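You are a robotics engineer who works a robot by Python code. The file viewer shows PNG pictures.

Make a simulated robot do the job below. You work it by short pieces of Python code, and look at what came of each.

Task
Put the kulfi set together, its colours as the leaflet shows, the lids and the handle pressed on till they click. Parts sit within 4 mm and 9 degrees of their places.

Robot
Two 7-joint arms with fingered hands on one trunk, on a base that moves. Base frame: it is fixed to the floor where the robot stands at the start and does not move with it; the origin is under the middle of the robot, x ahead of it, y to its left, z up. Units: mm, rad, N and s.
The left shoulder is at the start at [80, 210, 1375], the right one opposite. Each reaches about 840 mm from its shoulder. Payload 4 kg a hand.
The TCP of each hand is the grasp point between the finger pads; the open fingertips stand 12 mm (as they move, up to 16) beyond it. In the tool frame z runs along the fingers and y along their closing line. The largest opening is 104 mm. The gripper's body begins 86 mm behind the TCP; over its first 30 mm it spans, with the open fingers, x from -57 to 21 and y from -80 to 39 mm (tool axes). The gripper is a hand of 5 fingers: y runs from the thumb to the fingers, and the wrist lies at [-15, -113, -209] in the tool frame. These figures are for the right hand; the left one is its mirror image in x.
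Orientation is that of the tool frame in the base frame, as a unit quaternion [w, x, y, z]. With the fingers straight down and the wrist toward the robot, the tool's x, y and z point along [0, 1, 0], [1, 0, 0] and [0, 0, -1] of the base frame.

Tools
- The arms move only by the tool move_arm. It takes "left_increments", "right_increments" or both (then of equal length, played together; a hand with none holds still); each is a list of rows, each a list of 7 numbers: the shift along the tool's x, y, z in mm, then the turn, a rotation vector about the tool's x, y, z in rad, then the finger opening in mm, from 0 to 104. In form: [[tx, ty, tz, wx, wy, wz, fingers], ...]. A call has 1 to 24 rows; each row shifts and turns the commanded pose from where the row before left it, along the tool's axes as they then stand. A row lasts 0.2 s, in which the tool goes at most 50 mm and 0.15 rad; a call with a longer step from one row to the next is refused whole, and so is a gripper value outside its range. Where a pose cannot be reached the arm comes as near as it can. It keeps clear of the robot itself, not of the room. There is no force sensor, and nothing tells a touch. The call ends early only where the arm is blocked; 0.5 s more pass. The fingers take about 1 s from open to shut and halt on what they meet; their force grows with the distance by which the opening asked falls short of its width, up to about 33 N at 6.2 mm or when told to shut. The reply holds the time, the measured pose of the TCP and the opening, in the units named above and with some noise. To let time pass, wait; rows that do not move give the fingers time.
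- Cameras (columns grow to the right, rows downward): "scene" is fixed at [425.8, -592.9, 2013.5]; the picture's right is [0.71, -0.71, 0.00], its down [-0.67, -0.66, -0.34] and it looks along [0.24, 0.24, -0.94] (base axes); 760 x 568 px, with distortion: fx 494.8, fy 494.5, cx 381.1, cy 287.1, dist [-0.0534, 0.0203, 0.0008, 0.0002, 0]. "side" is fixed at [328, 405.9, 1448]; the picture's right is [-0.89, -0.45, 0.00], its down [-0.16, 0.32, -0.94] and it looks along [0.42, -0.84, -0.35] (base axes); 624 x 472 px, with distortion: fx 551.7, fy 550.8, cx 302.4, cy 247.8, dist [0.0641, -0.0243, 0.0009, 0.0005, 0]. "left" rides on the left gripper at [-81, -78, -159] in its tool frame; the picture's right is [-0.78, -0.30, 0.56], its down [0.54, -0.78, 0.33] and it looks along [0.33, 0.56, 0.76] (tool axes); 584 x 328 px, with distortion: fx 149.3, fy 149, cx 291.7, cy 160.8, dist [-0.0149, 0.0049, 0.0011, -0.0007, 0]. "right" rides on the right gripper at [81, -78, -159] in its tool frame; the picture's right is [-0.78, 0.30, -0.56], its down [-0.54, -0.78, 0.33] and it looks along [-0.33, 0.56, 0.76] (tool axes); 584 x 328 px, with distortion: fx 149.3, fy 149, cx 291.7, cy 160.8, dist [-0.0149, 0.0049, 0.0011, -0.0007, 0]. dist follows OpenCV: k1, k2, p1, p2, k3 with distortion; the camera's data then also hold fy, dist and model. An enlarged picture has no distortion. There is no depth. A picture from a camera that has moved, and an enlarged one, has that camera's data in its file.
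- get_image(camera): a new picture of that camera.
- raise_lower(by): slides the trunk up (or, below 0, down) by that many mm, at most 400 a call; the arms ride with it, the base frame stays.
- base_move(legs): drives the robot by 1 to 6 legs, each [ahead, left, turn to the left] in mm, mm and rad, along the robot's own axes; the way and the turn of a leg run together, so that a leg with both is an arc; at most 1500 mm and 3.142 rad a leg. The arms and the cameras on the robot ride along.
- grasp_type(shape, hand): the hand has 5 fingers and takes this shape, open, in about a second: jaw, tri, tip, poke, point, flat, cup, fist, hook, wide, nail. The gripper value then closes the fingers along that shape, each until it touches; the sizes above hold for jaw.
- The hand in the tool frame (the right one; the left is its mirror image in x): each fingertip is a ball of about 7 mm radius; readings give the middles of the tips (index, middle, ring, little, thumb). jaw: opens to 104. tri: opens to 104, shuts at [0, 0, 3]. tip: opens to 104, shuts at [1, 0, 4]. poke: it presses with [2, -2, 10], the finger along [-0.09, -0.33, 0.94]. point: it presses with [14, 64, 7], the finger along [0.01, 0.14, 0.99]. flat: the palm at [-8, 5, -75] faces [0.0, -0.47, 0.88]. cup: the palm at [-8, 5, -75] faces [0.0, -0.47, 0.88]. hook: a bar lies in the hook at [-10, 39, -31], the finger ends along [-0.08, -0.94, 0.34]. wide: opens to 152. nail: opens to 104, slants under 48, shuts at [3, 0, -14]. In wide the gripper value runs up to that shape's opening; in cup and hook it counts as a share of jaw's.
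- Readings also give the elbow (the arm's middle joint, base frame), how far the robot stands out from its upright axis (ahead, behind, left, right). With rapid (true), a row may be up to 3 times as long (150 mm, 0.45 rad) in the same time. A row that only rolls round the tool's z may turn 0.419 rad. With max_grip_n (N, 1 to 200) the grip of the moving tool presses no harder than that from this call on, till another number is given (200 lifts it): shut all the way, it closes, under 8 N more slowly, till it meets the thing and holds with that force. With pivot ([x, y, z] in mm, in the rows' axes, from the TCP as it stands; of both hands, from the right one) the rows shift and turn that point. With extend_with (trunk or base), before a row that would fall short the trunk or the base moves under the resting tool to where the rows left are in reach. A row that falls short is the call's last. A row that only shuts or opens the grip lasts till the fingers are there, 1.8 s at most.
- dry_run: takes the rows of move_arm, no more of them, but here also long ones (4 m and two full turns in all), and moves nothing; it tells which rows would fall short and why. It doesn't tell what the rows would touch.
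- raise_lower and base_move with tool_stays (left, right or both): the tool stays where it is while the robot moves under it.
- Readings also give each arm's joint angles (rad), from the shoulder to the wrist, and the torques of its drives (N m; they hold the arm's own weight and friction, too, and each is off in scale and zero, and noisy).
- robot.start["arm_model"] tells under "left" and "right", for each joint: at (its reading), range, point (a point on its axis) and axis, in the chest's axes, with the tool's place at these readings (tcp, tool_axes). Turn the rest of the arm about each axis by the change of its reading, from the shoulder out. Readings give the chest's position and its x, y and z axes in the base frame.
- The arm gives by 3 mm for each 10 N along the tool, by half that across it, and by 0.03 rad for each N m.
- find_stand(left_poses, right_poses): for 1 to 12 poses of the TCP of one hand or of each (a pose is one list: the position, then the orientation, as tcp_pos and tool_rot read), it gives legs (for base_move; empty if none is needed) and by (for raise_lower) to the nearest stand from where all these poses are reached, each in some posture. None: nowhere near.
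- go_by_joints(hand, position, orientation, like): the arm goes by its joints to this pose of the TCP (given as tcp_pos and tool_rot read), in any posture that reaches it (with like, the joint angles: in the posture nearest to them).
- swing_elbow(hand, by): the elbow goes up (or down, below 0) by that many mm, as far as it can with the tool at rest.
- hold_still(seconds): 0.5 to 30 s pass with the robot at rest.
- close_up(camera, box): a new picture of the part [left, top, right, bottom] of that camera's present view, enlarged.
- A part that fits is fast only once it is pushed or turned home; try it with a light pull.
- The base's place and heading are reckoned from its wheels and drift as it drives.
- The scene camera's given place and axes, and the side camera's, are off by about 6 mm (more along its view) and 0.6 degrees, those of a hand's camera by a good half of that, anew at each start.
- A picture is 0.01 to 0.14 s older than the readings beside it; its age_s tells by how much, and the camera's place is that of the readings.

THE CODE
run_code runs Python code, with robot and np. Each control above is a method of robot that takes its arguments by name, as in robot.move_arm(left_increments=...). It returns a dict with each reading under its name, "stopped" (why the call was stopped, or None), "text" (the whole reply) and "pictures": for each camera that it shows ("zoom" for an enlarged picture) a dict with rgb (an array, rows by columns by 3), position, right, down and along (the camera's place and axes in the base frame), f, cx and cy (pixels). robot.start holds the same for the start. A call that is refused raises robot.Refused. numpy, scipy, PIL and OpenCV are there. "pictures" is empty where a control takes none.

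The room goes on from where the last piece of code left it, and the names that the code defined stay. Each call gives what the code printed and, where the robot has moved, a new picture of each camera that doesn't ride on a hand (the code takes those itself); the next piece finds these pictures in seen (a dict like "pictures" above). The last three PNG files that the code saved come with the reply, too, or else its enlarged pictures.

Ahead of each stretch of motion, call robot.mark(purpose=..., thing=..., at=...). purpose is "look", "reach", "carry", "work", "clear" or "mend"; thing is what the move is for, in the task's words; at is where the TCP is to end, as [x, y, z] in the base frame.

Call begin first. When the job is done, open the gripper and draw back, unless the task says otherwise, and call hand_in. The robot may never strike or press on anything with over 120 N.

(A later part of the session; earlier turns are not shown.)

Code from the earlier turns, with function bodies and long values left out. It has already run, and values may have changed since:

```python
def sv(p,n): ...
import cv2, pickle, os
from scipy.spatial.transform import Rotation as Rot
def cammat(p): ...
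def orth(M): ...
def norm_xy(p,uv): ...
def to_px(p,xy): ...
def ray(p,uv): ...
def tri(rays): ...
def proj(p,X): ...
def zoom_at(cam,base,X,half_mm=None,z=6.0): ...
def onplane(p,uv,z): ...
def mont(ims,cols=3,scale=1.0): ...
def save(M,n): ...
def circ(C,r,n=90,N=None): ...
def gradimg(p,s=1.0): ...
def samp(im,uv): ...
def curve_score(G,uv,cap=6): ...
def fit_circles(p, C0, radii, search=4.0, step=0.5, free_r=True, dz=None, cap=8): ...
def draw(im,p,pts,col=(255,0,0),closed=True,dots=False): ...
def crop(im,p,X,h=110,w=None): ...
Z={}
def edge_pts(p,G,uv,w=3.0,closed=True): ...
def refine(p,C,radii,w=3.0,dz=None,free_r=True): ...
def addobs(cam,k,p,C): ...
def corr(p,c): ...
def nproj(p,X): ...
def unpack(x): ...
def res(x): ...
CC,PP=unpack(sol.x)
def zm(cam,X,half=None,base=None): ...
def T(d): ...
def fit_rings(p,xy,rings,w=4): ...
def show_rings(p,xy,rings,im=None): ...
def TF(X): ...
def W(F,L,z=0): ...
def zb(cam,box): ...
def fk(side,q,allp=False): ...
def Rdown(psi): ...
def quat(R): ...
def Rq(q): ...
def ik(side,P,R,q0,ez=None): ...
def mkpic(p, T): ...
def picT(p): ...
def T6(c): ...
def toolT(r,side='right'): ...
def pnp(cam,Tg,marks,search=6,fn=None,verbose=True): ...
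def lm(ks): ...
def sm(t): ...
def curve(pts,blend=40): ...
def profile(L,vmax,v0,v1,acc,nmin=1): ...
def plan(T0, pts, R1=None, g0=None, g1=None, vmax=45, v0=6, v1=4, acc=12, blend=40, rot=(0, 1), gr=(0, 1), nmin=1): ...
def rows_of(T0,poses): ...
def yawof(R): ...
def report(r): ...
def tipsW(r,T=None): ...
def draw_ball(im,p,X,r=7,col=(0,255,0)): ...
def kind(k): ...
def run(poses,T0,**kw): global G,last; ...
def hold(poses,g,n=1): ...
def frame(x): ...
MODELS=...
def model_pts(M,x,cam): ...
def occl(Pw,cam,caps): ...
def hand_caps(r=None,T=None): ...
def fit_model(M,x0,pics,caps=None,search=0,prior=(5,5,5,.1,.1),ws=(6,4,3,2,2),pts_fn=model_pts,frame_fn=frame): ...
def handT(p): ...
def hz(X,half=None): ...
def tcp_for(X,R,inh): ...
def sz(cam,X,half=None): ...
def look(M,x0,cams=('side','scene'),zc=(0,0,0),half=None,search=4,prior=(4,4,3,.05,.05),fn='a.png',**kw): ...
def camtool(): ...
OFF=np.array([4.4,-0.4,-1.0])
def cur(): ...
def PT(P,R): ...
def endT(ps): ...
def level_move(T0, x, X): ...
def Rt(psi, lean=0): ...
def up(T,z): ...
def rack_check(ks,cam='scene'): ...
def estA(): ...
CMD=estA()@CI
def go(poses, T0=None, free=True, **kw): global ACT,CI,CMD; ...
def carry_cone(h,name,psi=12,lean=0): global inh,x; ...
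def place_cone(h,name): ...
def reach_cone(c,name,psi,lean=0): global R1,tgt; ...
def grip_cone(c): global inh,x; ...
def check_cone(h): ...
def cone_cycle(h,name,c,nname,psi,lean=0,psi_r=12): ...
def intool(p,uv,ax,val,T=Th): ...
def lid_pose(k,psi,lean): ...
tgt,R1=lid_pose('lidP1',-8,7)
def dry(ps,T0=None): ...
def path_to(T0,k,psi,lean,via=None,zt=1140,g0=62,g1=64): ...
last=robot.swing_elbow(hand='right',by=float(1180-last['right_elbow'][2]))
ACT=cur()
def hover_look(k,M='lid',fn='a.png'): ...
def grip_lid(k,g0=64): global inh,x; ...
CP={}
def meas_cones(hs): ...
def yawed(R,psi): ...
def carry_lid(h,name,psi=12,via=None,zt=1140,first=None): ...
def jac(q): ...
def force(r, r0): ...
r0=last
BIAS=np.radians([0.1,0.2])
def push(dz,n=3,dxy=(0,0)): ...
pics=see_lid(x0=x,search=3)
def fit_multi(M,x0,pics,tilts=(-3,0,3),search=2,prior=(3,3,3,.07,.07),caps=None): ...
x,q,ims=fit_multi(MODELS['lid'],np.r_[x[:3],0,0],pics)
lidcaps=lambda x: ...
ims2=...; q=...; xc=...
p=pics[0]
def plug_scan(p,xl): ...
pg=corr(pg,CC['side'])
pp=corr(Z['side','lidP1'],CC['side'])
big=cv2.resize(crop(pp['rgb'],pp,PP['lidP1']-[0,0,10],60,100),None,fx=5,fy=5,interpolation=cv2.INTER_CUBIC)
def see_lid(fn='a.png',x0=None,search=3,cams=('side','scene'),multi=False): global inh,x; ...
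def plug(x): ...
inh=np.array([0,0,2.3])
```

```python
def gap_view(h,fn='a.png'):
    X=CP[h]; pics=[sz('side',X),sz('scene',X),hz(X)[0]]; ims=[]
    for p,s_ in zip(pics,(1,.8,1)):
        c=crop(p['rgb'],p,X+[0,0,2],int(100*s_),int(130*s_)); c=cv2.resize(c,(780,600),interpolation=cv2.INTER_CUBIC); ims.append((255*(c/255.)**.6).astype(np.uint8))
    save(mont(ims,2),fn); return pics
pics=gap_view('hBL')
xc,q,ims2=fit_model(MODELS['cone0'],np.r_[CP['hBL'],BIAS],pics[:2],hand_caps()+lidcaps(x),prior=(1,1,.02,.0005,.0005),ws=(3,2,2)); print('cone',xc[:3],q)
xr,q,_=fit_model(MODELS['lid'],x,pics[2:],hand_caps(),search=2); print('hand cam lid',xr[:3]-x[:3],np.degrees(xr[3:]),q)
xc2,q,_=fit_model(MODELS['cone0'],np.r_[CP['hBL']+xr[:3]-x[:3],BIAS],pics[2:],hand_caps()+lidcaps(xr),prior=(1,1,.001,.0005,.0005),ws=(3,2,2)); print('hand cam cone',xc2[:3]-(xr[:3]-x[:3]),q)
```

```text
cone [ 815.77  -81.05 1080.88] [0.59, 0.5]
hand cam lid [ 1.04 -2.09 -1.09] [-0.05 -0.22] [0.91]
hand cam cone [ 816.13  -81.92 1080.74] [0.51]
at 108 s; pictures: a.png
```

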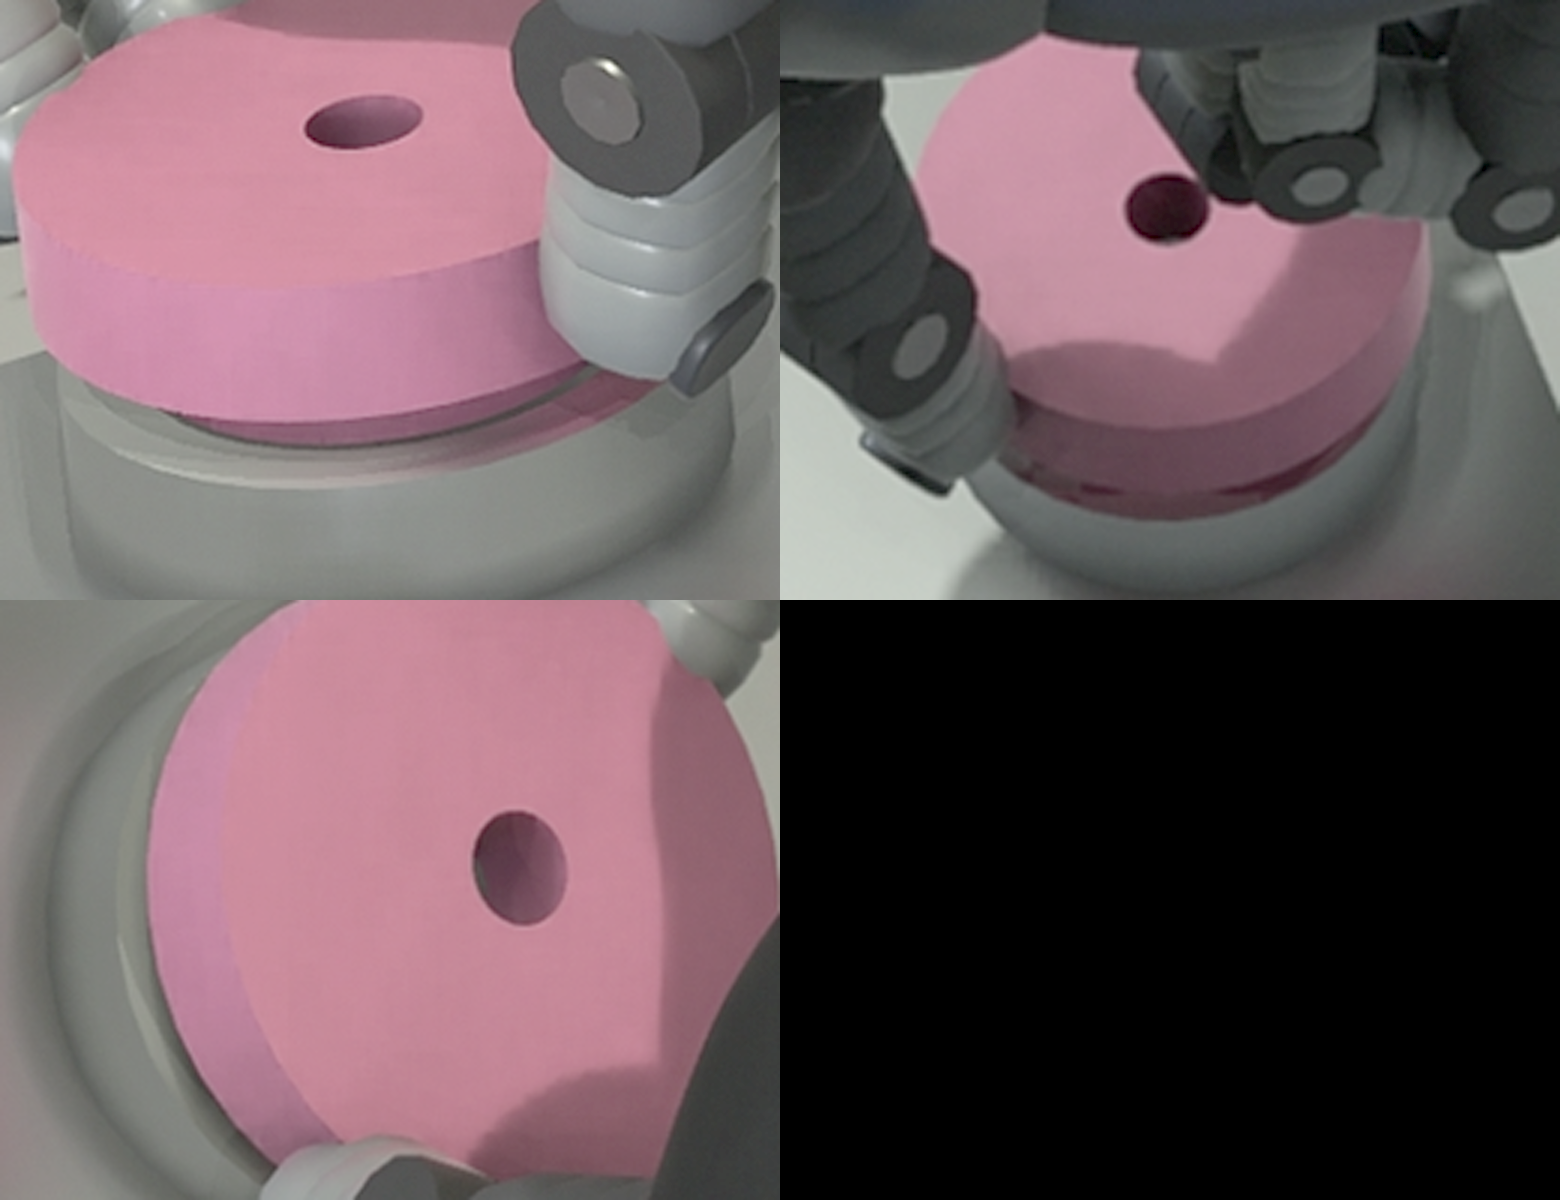

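```python
CP['hBL']=np.array([815.75,-80.95,1080.75])
P_=CMD[:3,3].copy(); R_=CMD[:3,:3].copy()
go([(P_+[-.45,.5,0],R_,0),(P_+[-.9,1.0,0],R_,0),(P_+[-.9,1.0,-1.5],R_,0)],free=False); print('F',force(last,r0)); see_lid(); print('plug',plug(x)-CP['hBL'])
```

```text
t 108.9 stop None tcpW [ 815.9  -80.  1094.8] tray [ 800.99  174.6  1094.8 ] yaw 12.0 zax [-0.023, -0.037, -0.999] w 36.5 elbow [ 581. -121. 1213.] chest 1444.8
   q [-0.045, 0.74, -0.764, 1.295, 0.0, -1.464, 0.857] tq [-0.18, 14.61, 2.52, 5.49, -0.76, 0.42, 0.09]
   tips [[9.5, 27.3, 4.7], [-7.4, 26.4, 3.0], [-25.0, -4.2, -64.8], [-37.1, -4.8, -70.9], [-0.1, -30.0, 3.7]]
   actual-cmd [ 0.59 -0.94  0.25] [0.17 0.27 0.15] act [ 815.6   -79.84 1095.76]
F [ 0.02 -1.2  -0.1 ]
lid [ 815.31  -80.27 1094.47] [1.16 0.87] [0.95, 0.66] inh [-0.41 -0.23  1.32]
plug [-0.64  1.   -3.48]
at 109 s; pictures: scene, side, a.png
```

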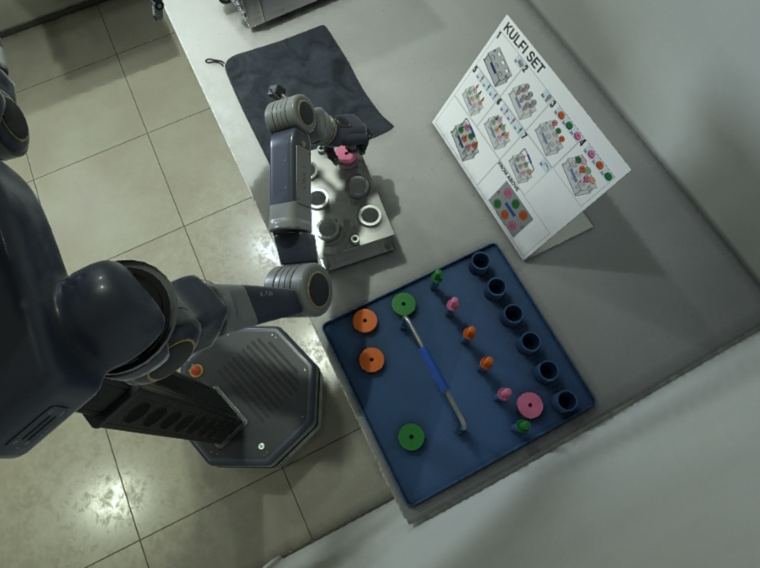

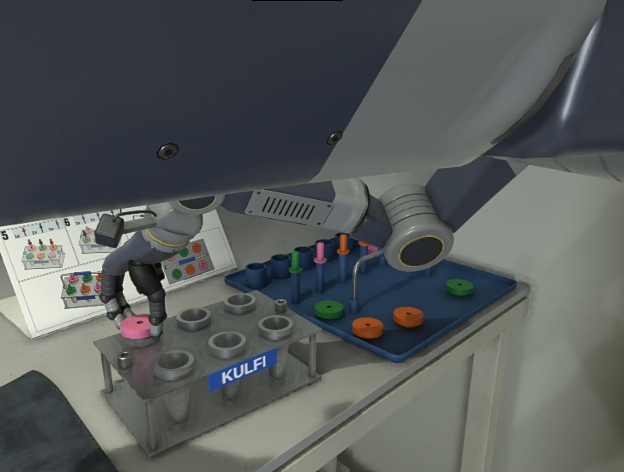

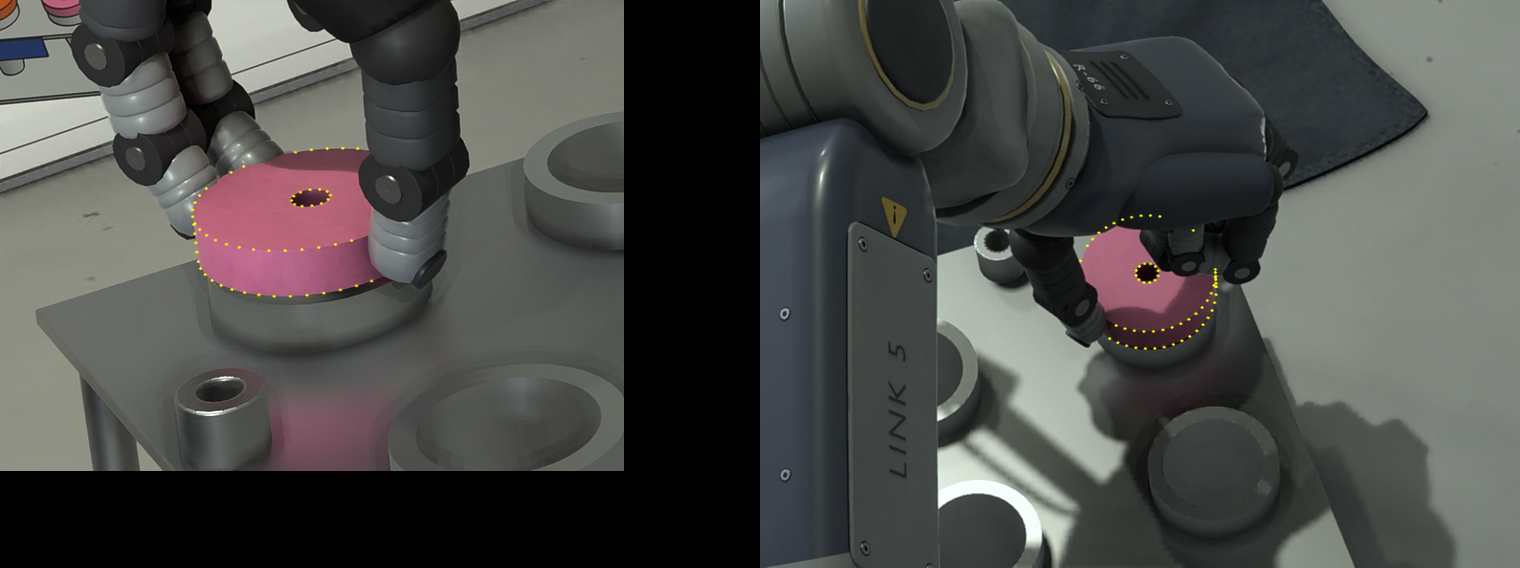

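```python
push(8,3,dxy=(.2,-.3)); see_lid(); print('above seat',x[2]-1091.75)
```

```text
t 109.8 stop None tcpW [ 815.6  -80.7 1092. ] tray [ 800.92  173.84 1092.  ] yaw 12.2 zax [-0.017, -0.035, -0.999] w 36.8 elbow [ 577. -117. 1209.] chest 1443.6
   q [-0.044, 0.731, -0.766, 1.292, -0.009, -1.447, 0.86] tq [-0.83, 9.94, 1.33, 3.59, 0.25, 0.15, 0.11]
   tips [[9.5, 27.3, 4.7], [-7.4, 26.4, 3.0], [-25.0, -4.2, -64.8], [-37.1, -4.8, -70.9], [0.6, -28.7, 3.2]]
   actual-cmd [ 0.49 -2.28  5.77] [ 0.1  -0.26  0.17] act [ 815.7   -81.48 1093.29]
F [ 0.29 -2.98  8.3 ]
lid [ 815.02  -80.58 1092.07] [0.04 0.45] [0.94, 0.69] inh [ 0.87 -0.76  1.2 ]
above seat 0.3160654778494063
at 110 s; pictures: scene, side, a.png
```

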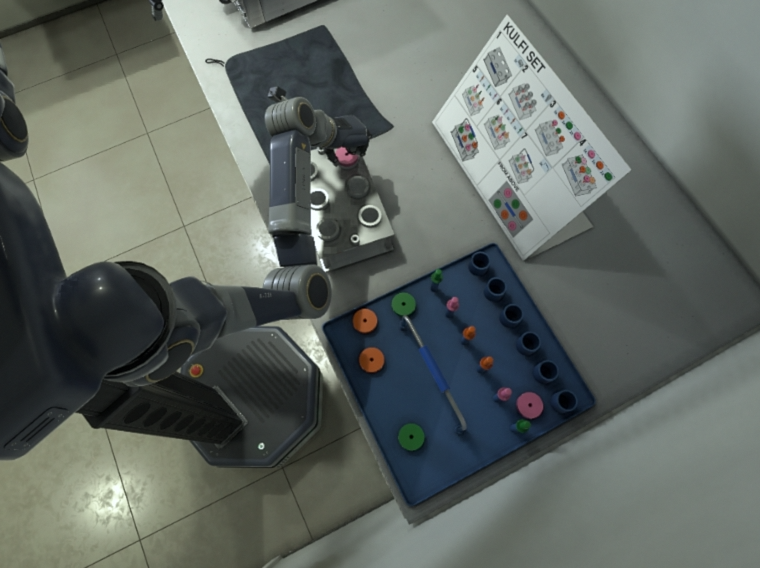

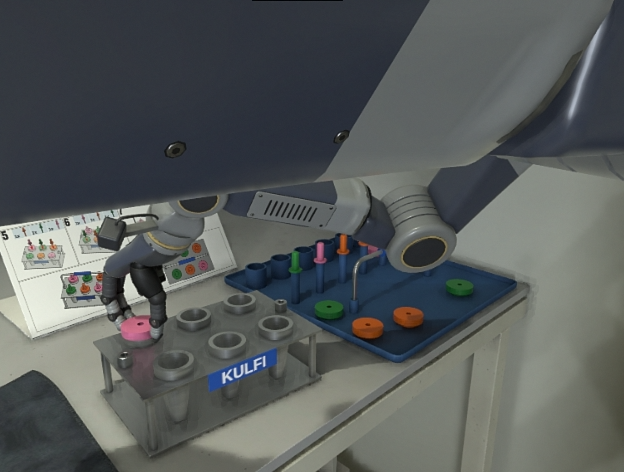

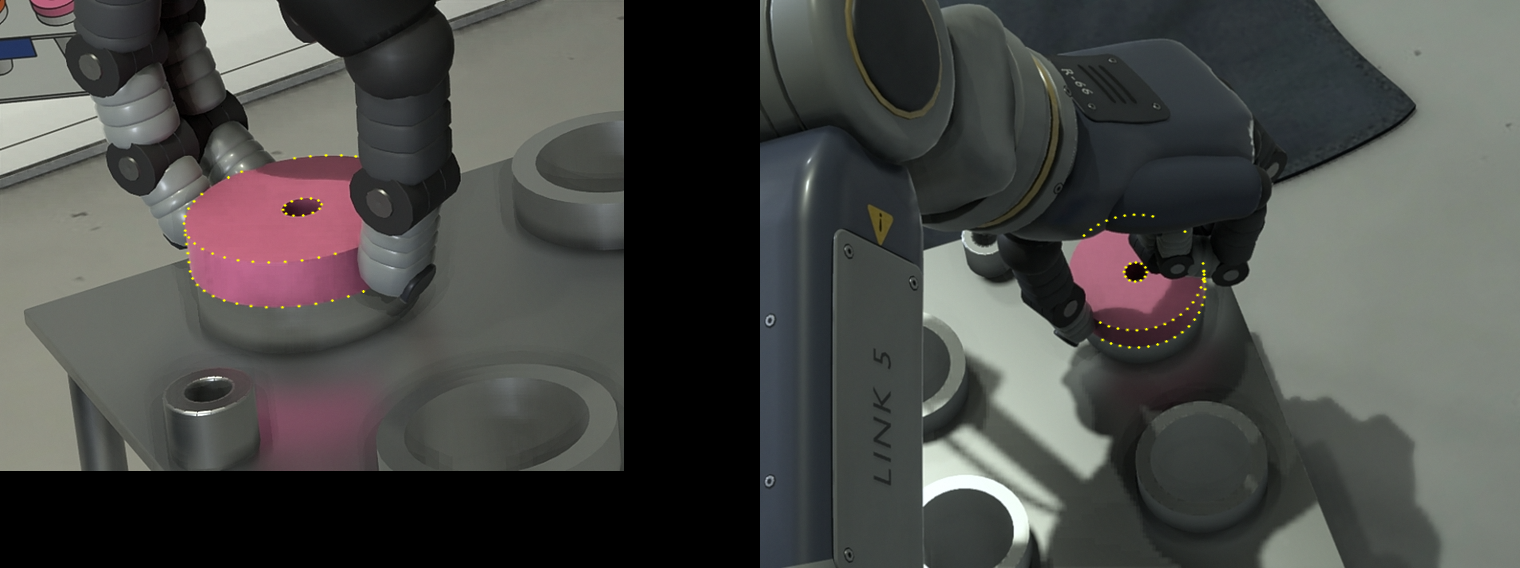

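```python
push(10,3); see_lid(fn=None); print('above seat',x[2]-1091.75)
push(-(10+5.3+4),5); pics=see_lid(); print('above seat',x[2]-1091.75)
gap_view('hBL','b.png')
```

```text
t 110.6 stop None tcpW [ 816.5  -79.9 1090. ] tray [ 801.53  174.88 1090.  ] yaw 12.2 zax [-0.01, -0.031, -0.999] w 37.6 elbow [ 577. -117. 1209.] chest 1444.5
   q [-0.044, 0.73, -0.764, 1.279, -0.012, -1.428, 0.86] tq [-0.37, 3.78, 0.66, 0.24, 0.97, -0.25, -0.02]
   tips [[8.5, 25.5, 3.4], [-8.5, 25.9, 2.8], [-25.0, -4.2, -64.8], [-37.1, -4.8, -70.9], [-0.3, -30.1, 3.3]]
   actual-cmd [ 2.14 -0.87 14.81] [ 0.34 -0.7   0.15] act [ 817.35  -80.06 1092.32]
F [-1.85 -3.39 20.63]
lid [ 814.98  -80.45 1092.09] [0.08 0.39] [0.96, 0.69] inh [-0.61 -2.32  0.26]
above seat 0.34043171800749406
t 112.1 stop None tcpW [ 815.   -80.3 1096.8] tray [ 800.23  174.04 1096.8 ] yaw 12.2 zax [-0.026, -0.037, -0.999] w 36.4 elbow [ 577. -118. 1212.] chest 1443.5
   q [-0.049, 0.74, -0.757, 1.299, -0.003, -1.468, 0.852] tq [0.11, 15.82, 2.57, 5.12, -0.79, 0.44, 0.07]
   tips [[9.7, 26.1, 4.2], [-9.0, 26.5, 3.5], [-25.0, -4.2, -64.8], [-37.1, -4.8, -70.9], [0.1, -29.1, 3.5]]
   actual-cmd [ 1.72 -1.55  0.57] [0.09 0.1  0.07] act [ 816.93  -80.75 1097.39]
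F [-0.76 -0.9  -0.85]
lid [ 815.37  -80.48 1096.24] [0.19 1.52] [0.94, 0.76] inh [ 0.15 -1.56  1.17]
above seat 4.493337316455381
at 112 s; pictures: scene, side, a.png, b.png
```

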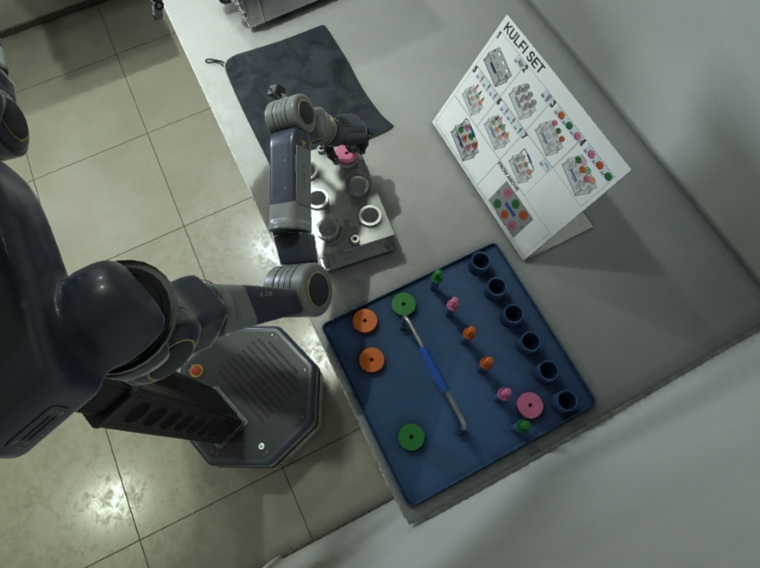

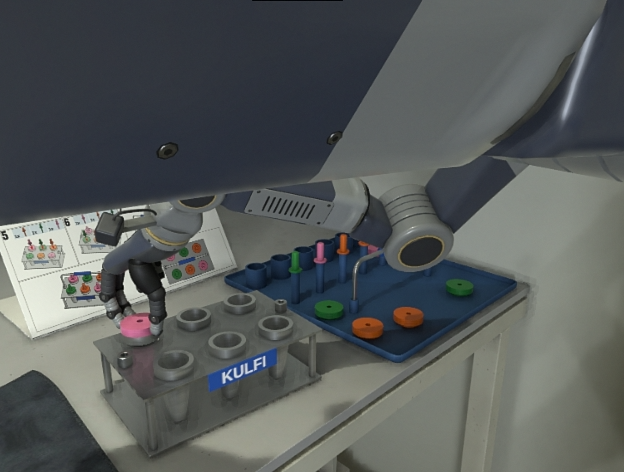

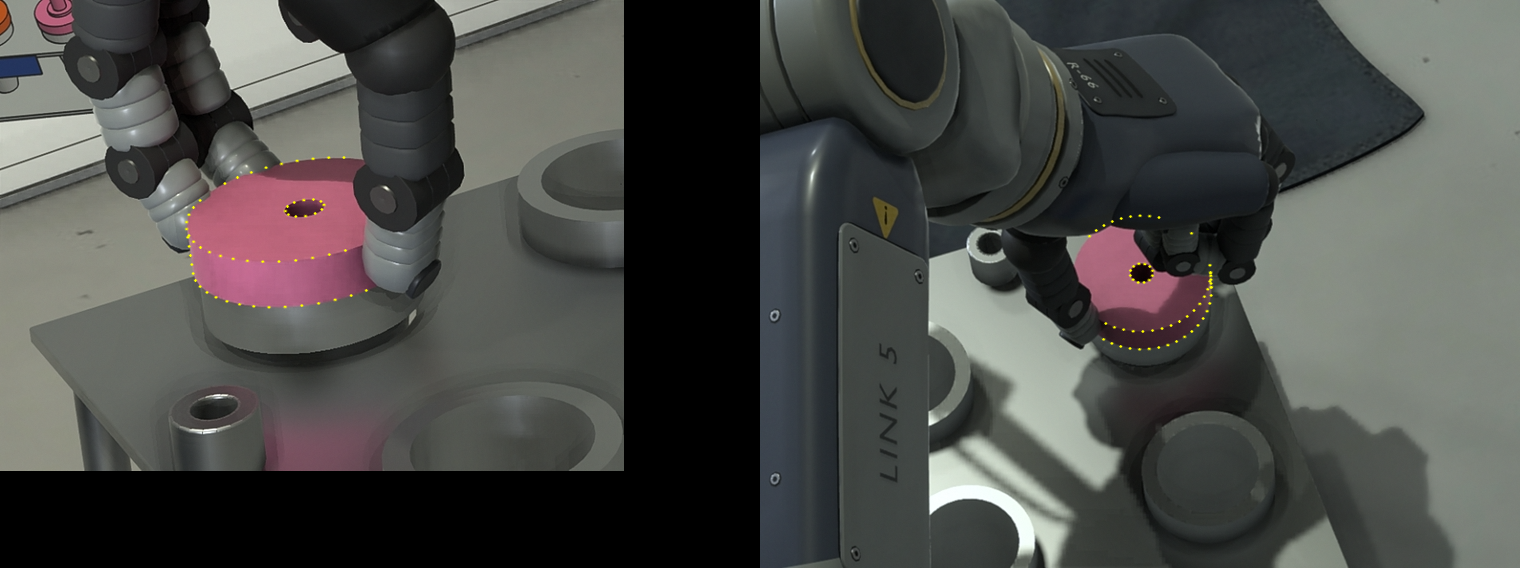

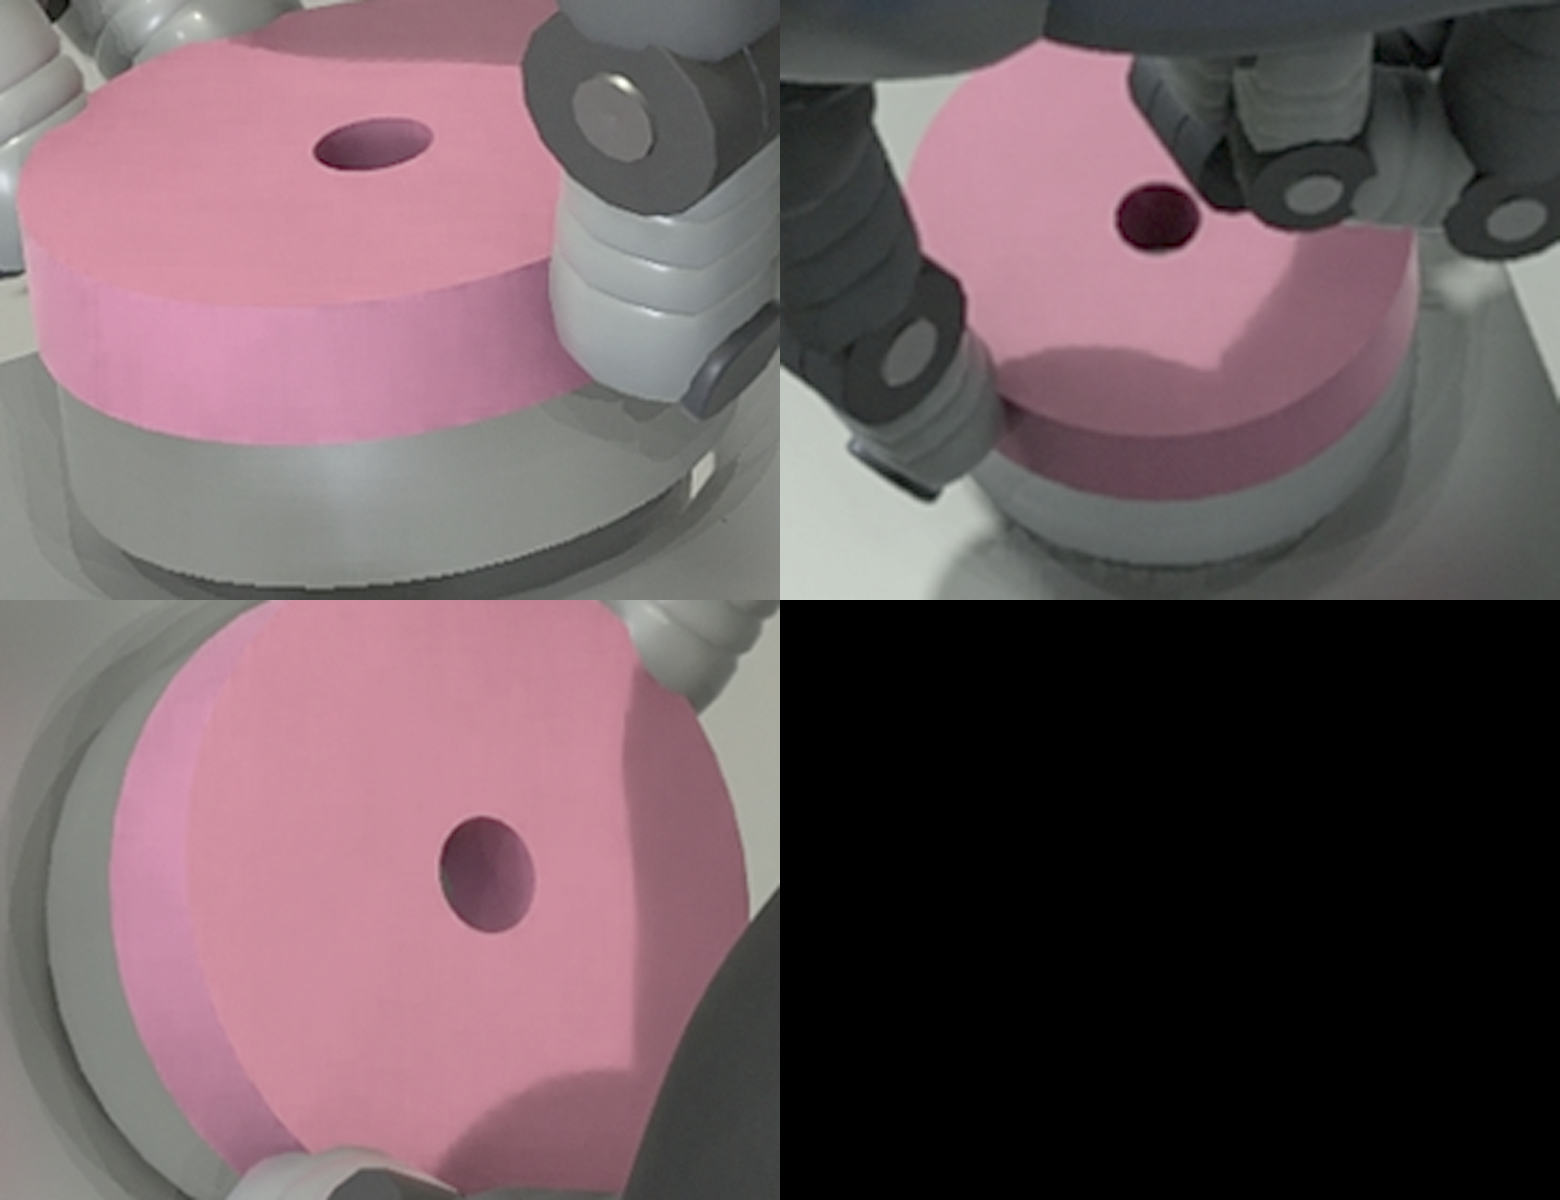

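```python
ZL=1092.05
def set_back(h,name,g=62):
    d=np.r_[np.clip(PP[h][:2]-x[:2],-1,1)*.7,ZL-x[2]-.3]; P_=CMD[:3,3].copy(); R_=CMD[:3,:3].copy()
    go([(P_+d*.6,R_,0),(P_+d,R_,0),(P_+d,R_,g)],free=False)
    robot.mark(purpose='clear',thing=name,at=list(up(CMD,1140)-OFF))
def reach_lid(k,name,psi,lean=0,via=None,zt=1138,hov=18):
    global tgt,R1
    tgt,R1=lid_pose(k,psi,lean); tgt=tgt-[0,0,.7]; hv=tgt+[0,0,hov]
    ps=plan(CMD,[up(CMD,zt)]+([W(*via,zt)] if via else [])+[np.r_[hv[:2],zt],hv],R1,62,64,blend=[(25,50)]+([150] if via else [])+[(50,22)],rot=(.1,.72))
    assert dry(ps+plan(endT(ps),[tgt],R1,64,60))
    robot.mark(purpose='reach',thing=name,at=list(tgt-OFF))
    go(ps); print('hover err',ACT[:3,3]-tgt)
def check_lid(h):
    x_,q,pics=look(MODELS['lid'],np.r_[PP[h][:2],ZL,0,0],search=2,fn=None); print('lid on',h,x_[:3],np.degrees(x_[3:]),q,'off the hole',x_[:2]-PP[h][:2]); return x_
set_back('hBL','the pink lid')
reach_lid('lidG2','a green lid',-12,0,via=(800,-220))
check_lid('hBL'); hover_look('lidG2')
```

```text
t 113.9 stop None tcpW [ 815.8  -80.7 1091.5] tray [ 801.11  173.9  1091.5 ] yaw 12.2 zax [-0.026, -0.037, -0.999] w 61.9 elbow [ 577. -120. 1212.] chest 1443.6
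   q [-0.047, 0.731, -0.759, 1.293, -0.009, -1.456, 0.853] tq [0.2, 14.74, 2.55, 5.05, -0.81, 0.29, 0.05]
   tips [[8.8, 38.5, 4.0], [-9.5, 37.8, 4.0], [-24.8, -5.9, -57.8], [-37.3, -7.9, -62.8], [0.5, -39.1, 3.0]]
   actual-cmd [ 1.5  -0.94 -0.11] [0.15 0.16 0.15] act [ 816.01  -80.67 1092.21]
22 every row is in reach
t 118.8 stop None tcpW [ 498.2 -593.3 1029.3] tray [ 656.41 -411.49 1029.3 ] yaw -11.8 zax [-0.003, 0.001, -1.0] w 62.5 elbow [ 391. -164. 1142.] chest 1443.3
   q [1.398, 0.026, -0.08, 1.801, 0.454, -1.367, -0.782] tq [0.47, 6.36, 0.83, 5.78, 0.41, 0.39, 0.04]
   tips [[8.8, 38.5, 4.0], [-9.3, 38.7, 3.7], [-25.5, -6.9, -54.8], [-35.8, -8.3, -61.9], [0.5, -39.1, 3.0]]
   actual-cmd [2.48 0.41 1.07] [0.03 0.15 0.23] act [ 500.01 -591.85 1028.07]
hover err [ 2.48  0.41 19.07]
lid on hBL [ 814.86  -80.49 1091.92] [0.19 0.34] [0.81, 0.88] off the hole [0.79 0.75]
hand cam sees [ 2.17  0.76 -2.15] [0.99]
at 119 s; pictures: scene, side, a.png
```

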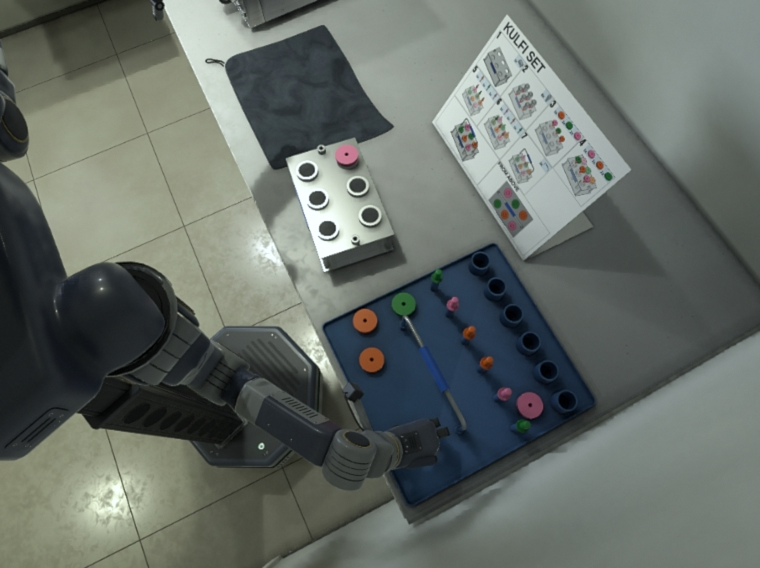

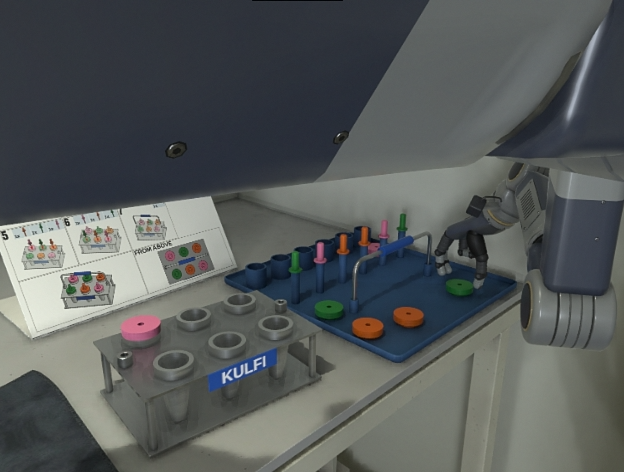

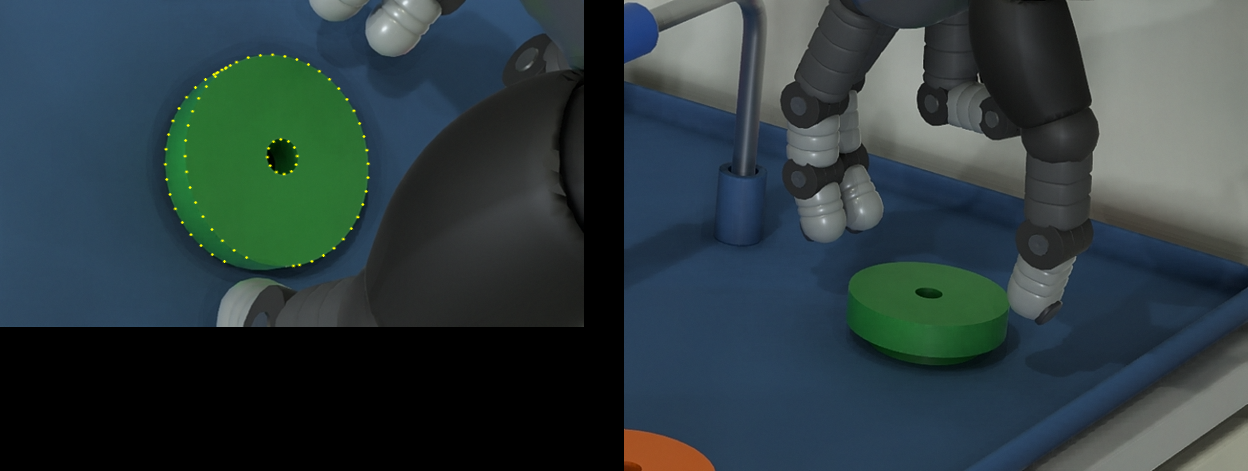

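```python
grip_lid('lidG2'); meas_cones(['hBM'])
def carry_lid(h,name,psi=12,via=None,zt=1138,first=None,pre=None):
    global r0
    R1=yawed(CMD[:3,:3],psi)
    if pre is not None: R1=R1@Rot.from_rotvec(np.radians(pre)).as_matrix()
    t=tcp_for(CP[h]+[0,0,24],R1,inh)
    pts=[up(CMD,zt) if first is None else first]+([W(*via,zt)] if via else [])+[np.r_[t[:2],zt],t]
    ps=plan(CMD,pts,R1,0,0,blend=[(30,50)]+([150] if via else [])+[(60,18)],rot=(.2,.8))
    assert dry(ps)
    robot.mark(purpose='carry',thing=name,at=list(t-[0,0,13]-OFF))
    go(ps); r0=last; see_lid(); print('plug',plug(x)-CP[h])
carry_lid('hBM','the green lid',via=(770,-220))
```

```text
t 121.5 stop None tcpW [ 495.6 -592.7 1008.6] tray [ 653.75 -411.72 1008.6 ] yaw -11.8 zax [-0.003, 0.001, -1.0] w 38.0 elbow [ 386. -158. 1146.] chest 1443.4
   q [1.398, 0.007, -0.072, 1.754, 0.464, -1.311, -0.822] tq [0.26, 6.42, 1.0, 5.85, 0.42, 0.33, 0.05]
   tips [[9.4, 28.0, 5.0], [-8.0, 26.3, 2.4], [-25.0, -8.6, -62.5], [-34.6, -8.0, -67.8], [-0.2, -28.3, 2.6]]
   actual-cmd [-0.93 -1.58 -0.02] [-0.07  0.12  0.2 ] act [ 495.64 -594.05 1008.58]
[-0.99  1.44  0.42] [-0.85  1.18] [0.98, 0.69]
inh [ 3.25 -0.51 -0.54]
hBM [ 782.13 -149.33 1080.78] [0.06 0.18] [0.82, 0.8] [0.06 0.88]
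18 every row is in reach
t 125.5 stop None tcpW [ 782.8 -153.1 1103.6] tray [ 791.96   94.86 1103.6 ] yaw 11.9 zax [-0.004, 0.002, -1.0] w 37.4 elbow [ 540. -174. 1180.] chest 1445.6
   q [0.22, 0.55, -0.798, 1.606, -0.017, -1.492, 0.705] tq [0.17, 11.03, 2.17, 5.32, -0.79, 0.52, -0.01]
   tips [[9.4, 28.0, 5.0], [-8.0, 26.3, 2.4], [-25.3, -5.2, -64.8], [-37.3, -6.3, -70.8], [0.3, -28.7, 3.0]]
   actual-cmd [0.92 0.28 0.76] [ 0.02  0.07 -0.01] act [ 783.23 -152.34 1104.99]
lid [ 782.39 -148.96 1104.67] [-1.87  0.85] [0.89, 0.56] inh [ 3.28 -1.18  0.33]
plug [ 0.07 -0.22  6.7 ]
at 126 s; pictures: scene, side, b.png, a.png
```

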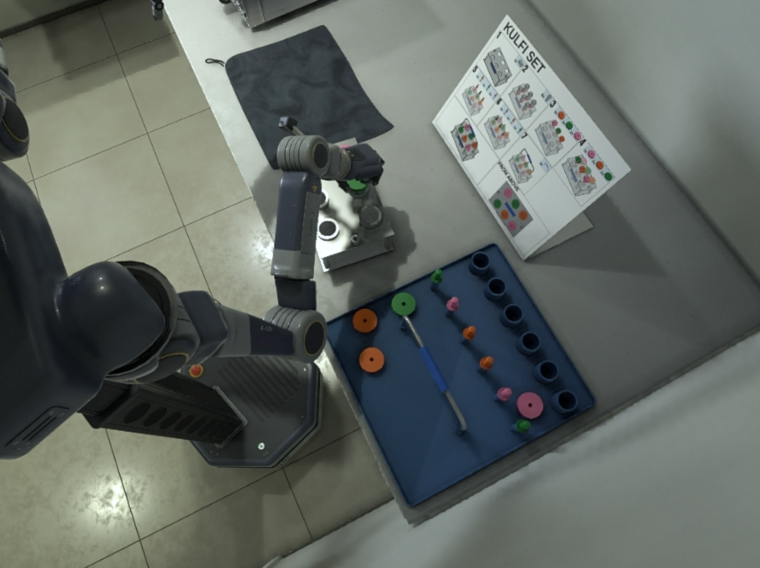

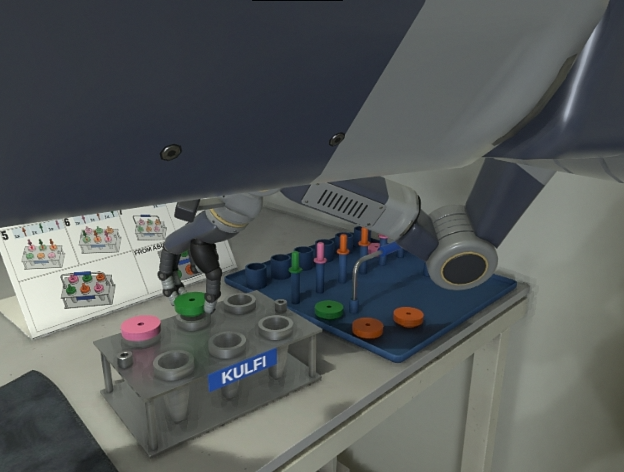

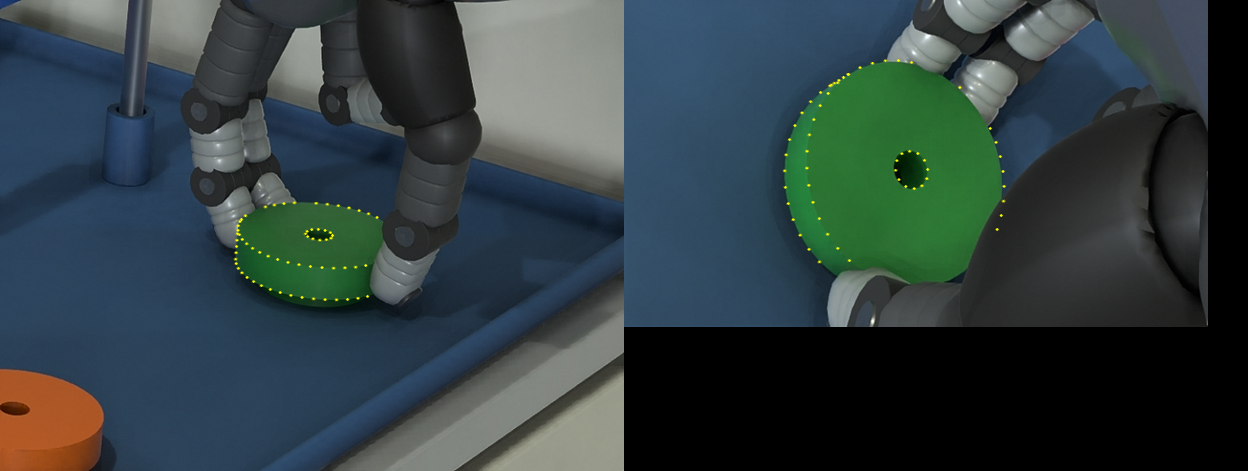

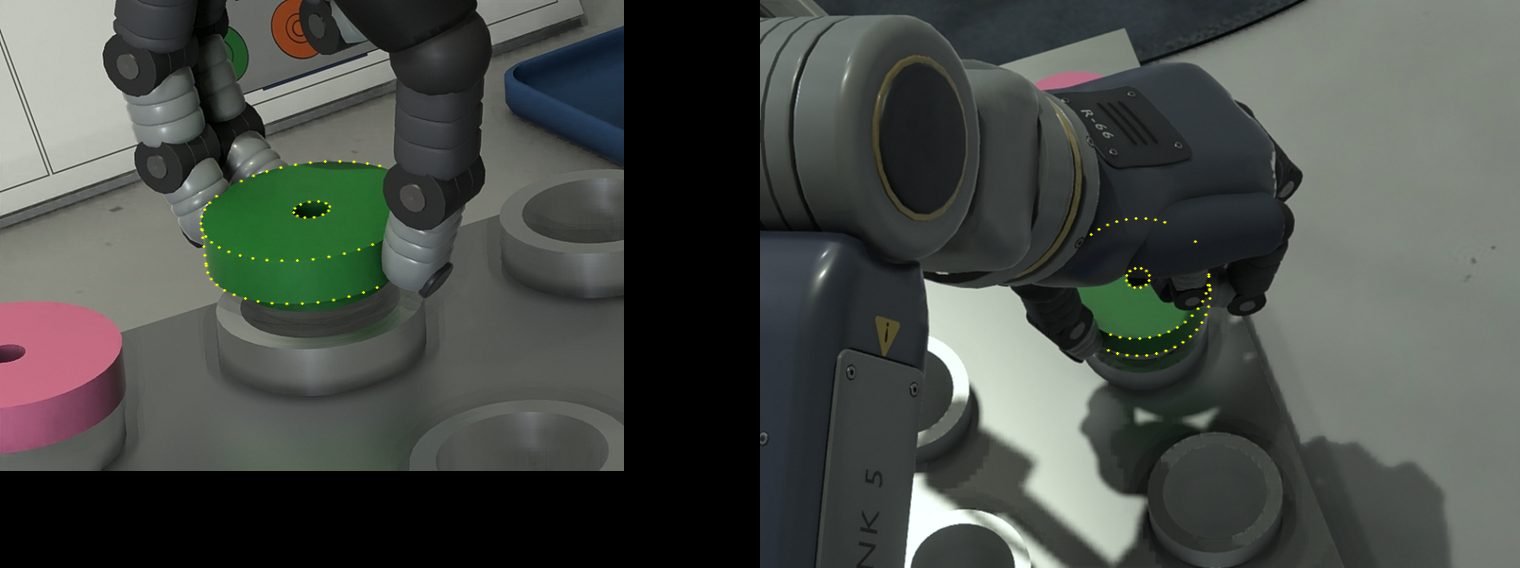

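```python
def lid_in(h):
    d=CP[h]-plug(x); P_=CMD[:3,3].copy(); R_=CMD[:3,:3].copy(); H=-d[2]
    zs=[H-2.0*1-(H-2)/2,2.0,0,-1.5,-3.0] if H>4 else [0,-1.5,-3]
    go([(P_+np.r_[d[:2]*(.7 if i==0 else 1),z-H],R_,0) for i,z in enumerate(zs)],free=False); print('F',force(last,r0)); see_lid(); e=plug(x)-CP[h]; print('plug',e); return e
def lid_slide(h,d):
    P_=CMD[:3,3].copy(); R_=CMD[:3,:3].copy(); d=np.r_[d,0]
    go([(P_+d*.5,R_,0),(P_+d,R_,0),(P_+d+[0,0,-.7],R_,0)],free=False); print('F',force(last,r0)); see_lid(); e=plug(x)-CP[h]; print('plug',e); return e
MODELS['lidcone']=dict(rings=[(25.2,0),(4.15,0),(25.2,-11),(24.1,-23.1)],segs=[(25.2,-1,25.2,-10),(24.1,-13,24.1,-22)],solid=[(25.2,-11,0),(24.1,-23,-11)])
def lid_press(h):
    gap=x[2]-ZL; push(gap+15,5); see_lid(fn=None); print('pressed: above seat',x[2]-ZL)
    assert x[2]-ZL<.7
    push(-(15+4),4); see_lid(fn=None); print('pulled: above seat',x[2]-ZL)
    p=sz('side',x[:3]-[0,0,12]); im=show_rings(p,x[:2],[(24.1,x[2]-23.1)]); save(mont([(255*(p['rgb']/255.)**.7).astype(np.uint8),im],2),'b.png')
robot.mark(purpose='work',thing='the green lid',at=list(CMD[:3,3]-[0,0,13]-OFF))
e=lid_in('hBM')
if e[2]<-2: lid_press('hBM')
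```

```text
t 126.6 stop None tcpW [ 784.4 -151.4 1097.3] tray [ 792.96   96.97 1097.3 ] yaw 12.1 zax [0.003, 0.003, -1.0] w 37.4 elbow [ 538. -174. 1179.] chest 1445.7
   q [0.223, 0.536, -0.799, 1.592, -0.026, -1.463, 0.703] tq [0.59, 9.31, 1.79, 4.05, -0.73, 0.16, 0.03]
   tips [[8.9, 27.5, 4.0], [-9.1, 24.0, 3.5], [-25.3, -5.2, -64.8], [-37.3, -6.3, -70.8], [0.0, -28.7, 3.1]]
   actual-cmd [ 1.   -0.28  2.02] [ 0.08 -0.3   0.12] act [ 783.5  -152.68 1096.81]
F [-0.26  0.56  3.94]
lid [ 783.66 -149.55 1097.96] [0.17 0.25] [0.92, 0.5] inh [ 3.13 -0.15 -1.14]
plug [ 1.52 -0.19 -0.02]
at 127 s; pictures: scene, side, a.png
```

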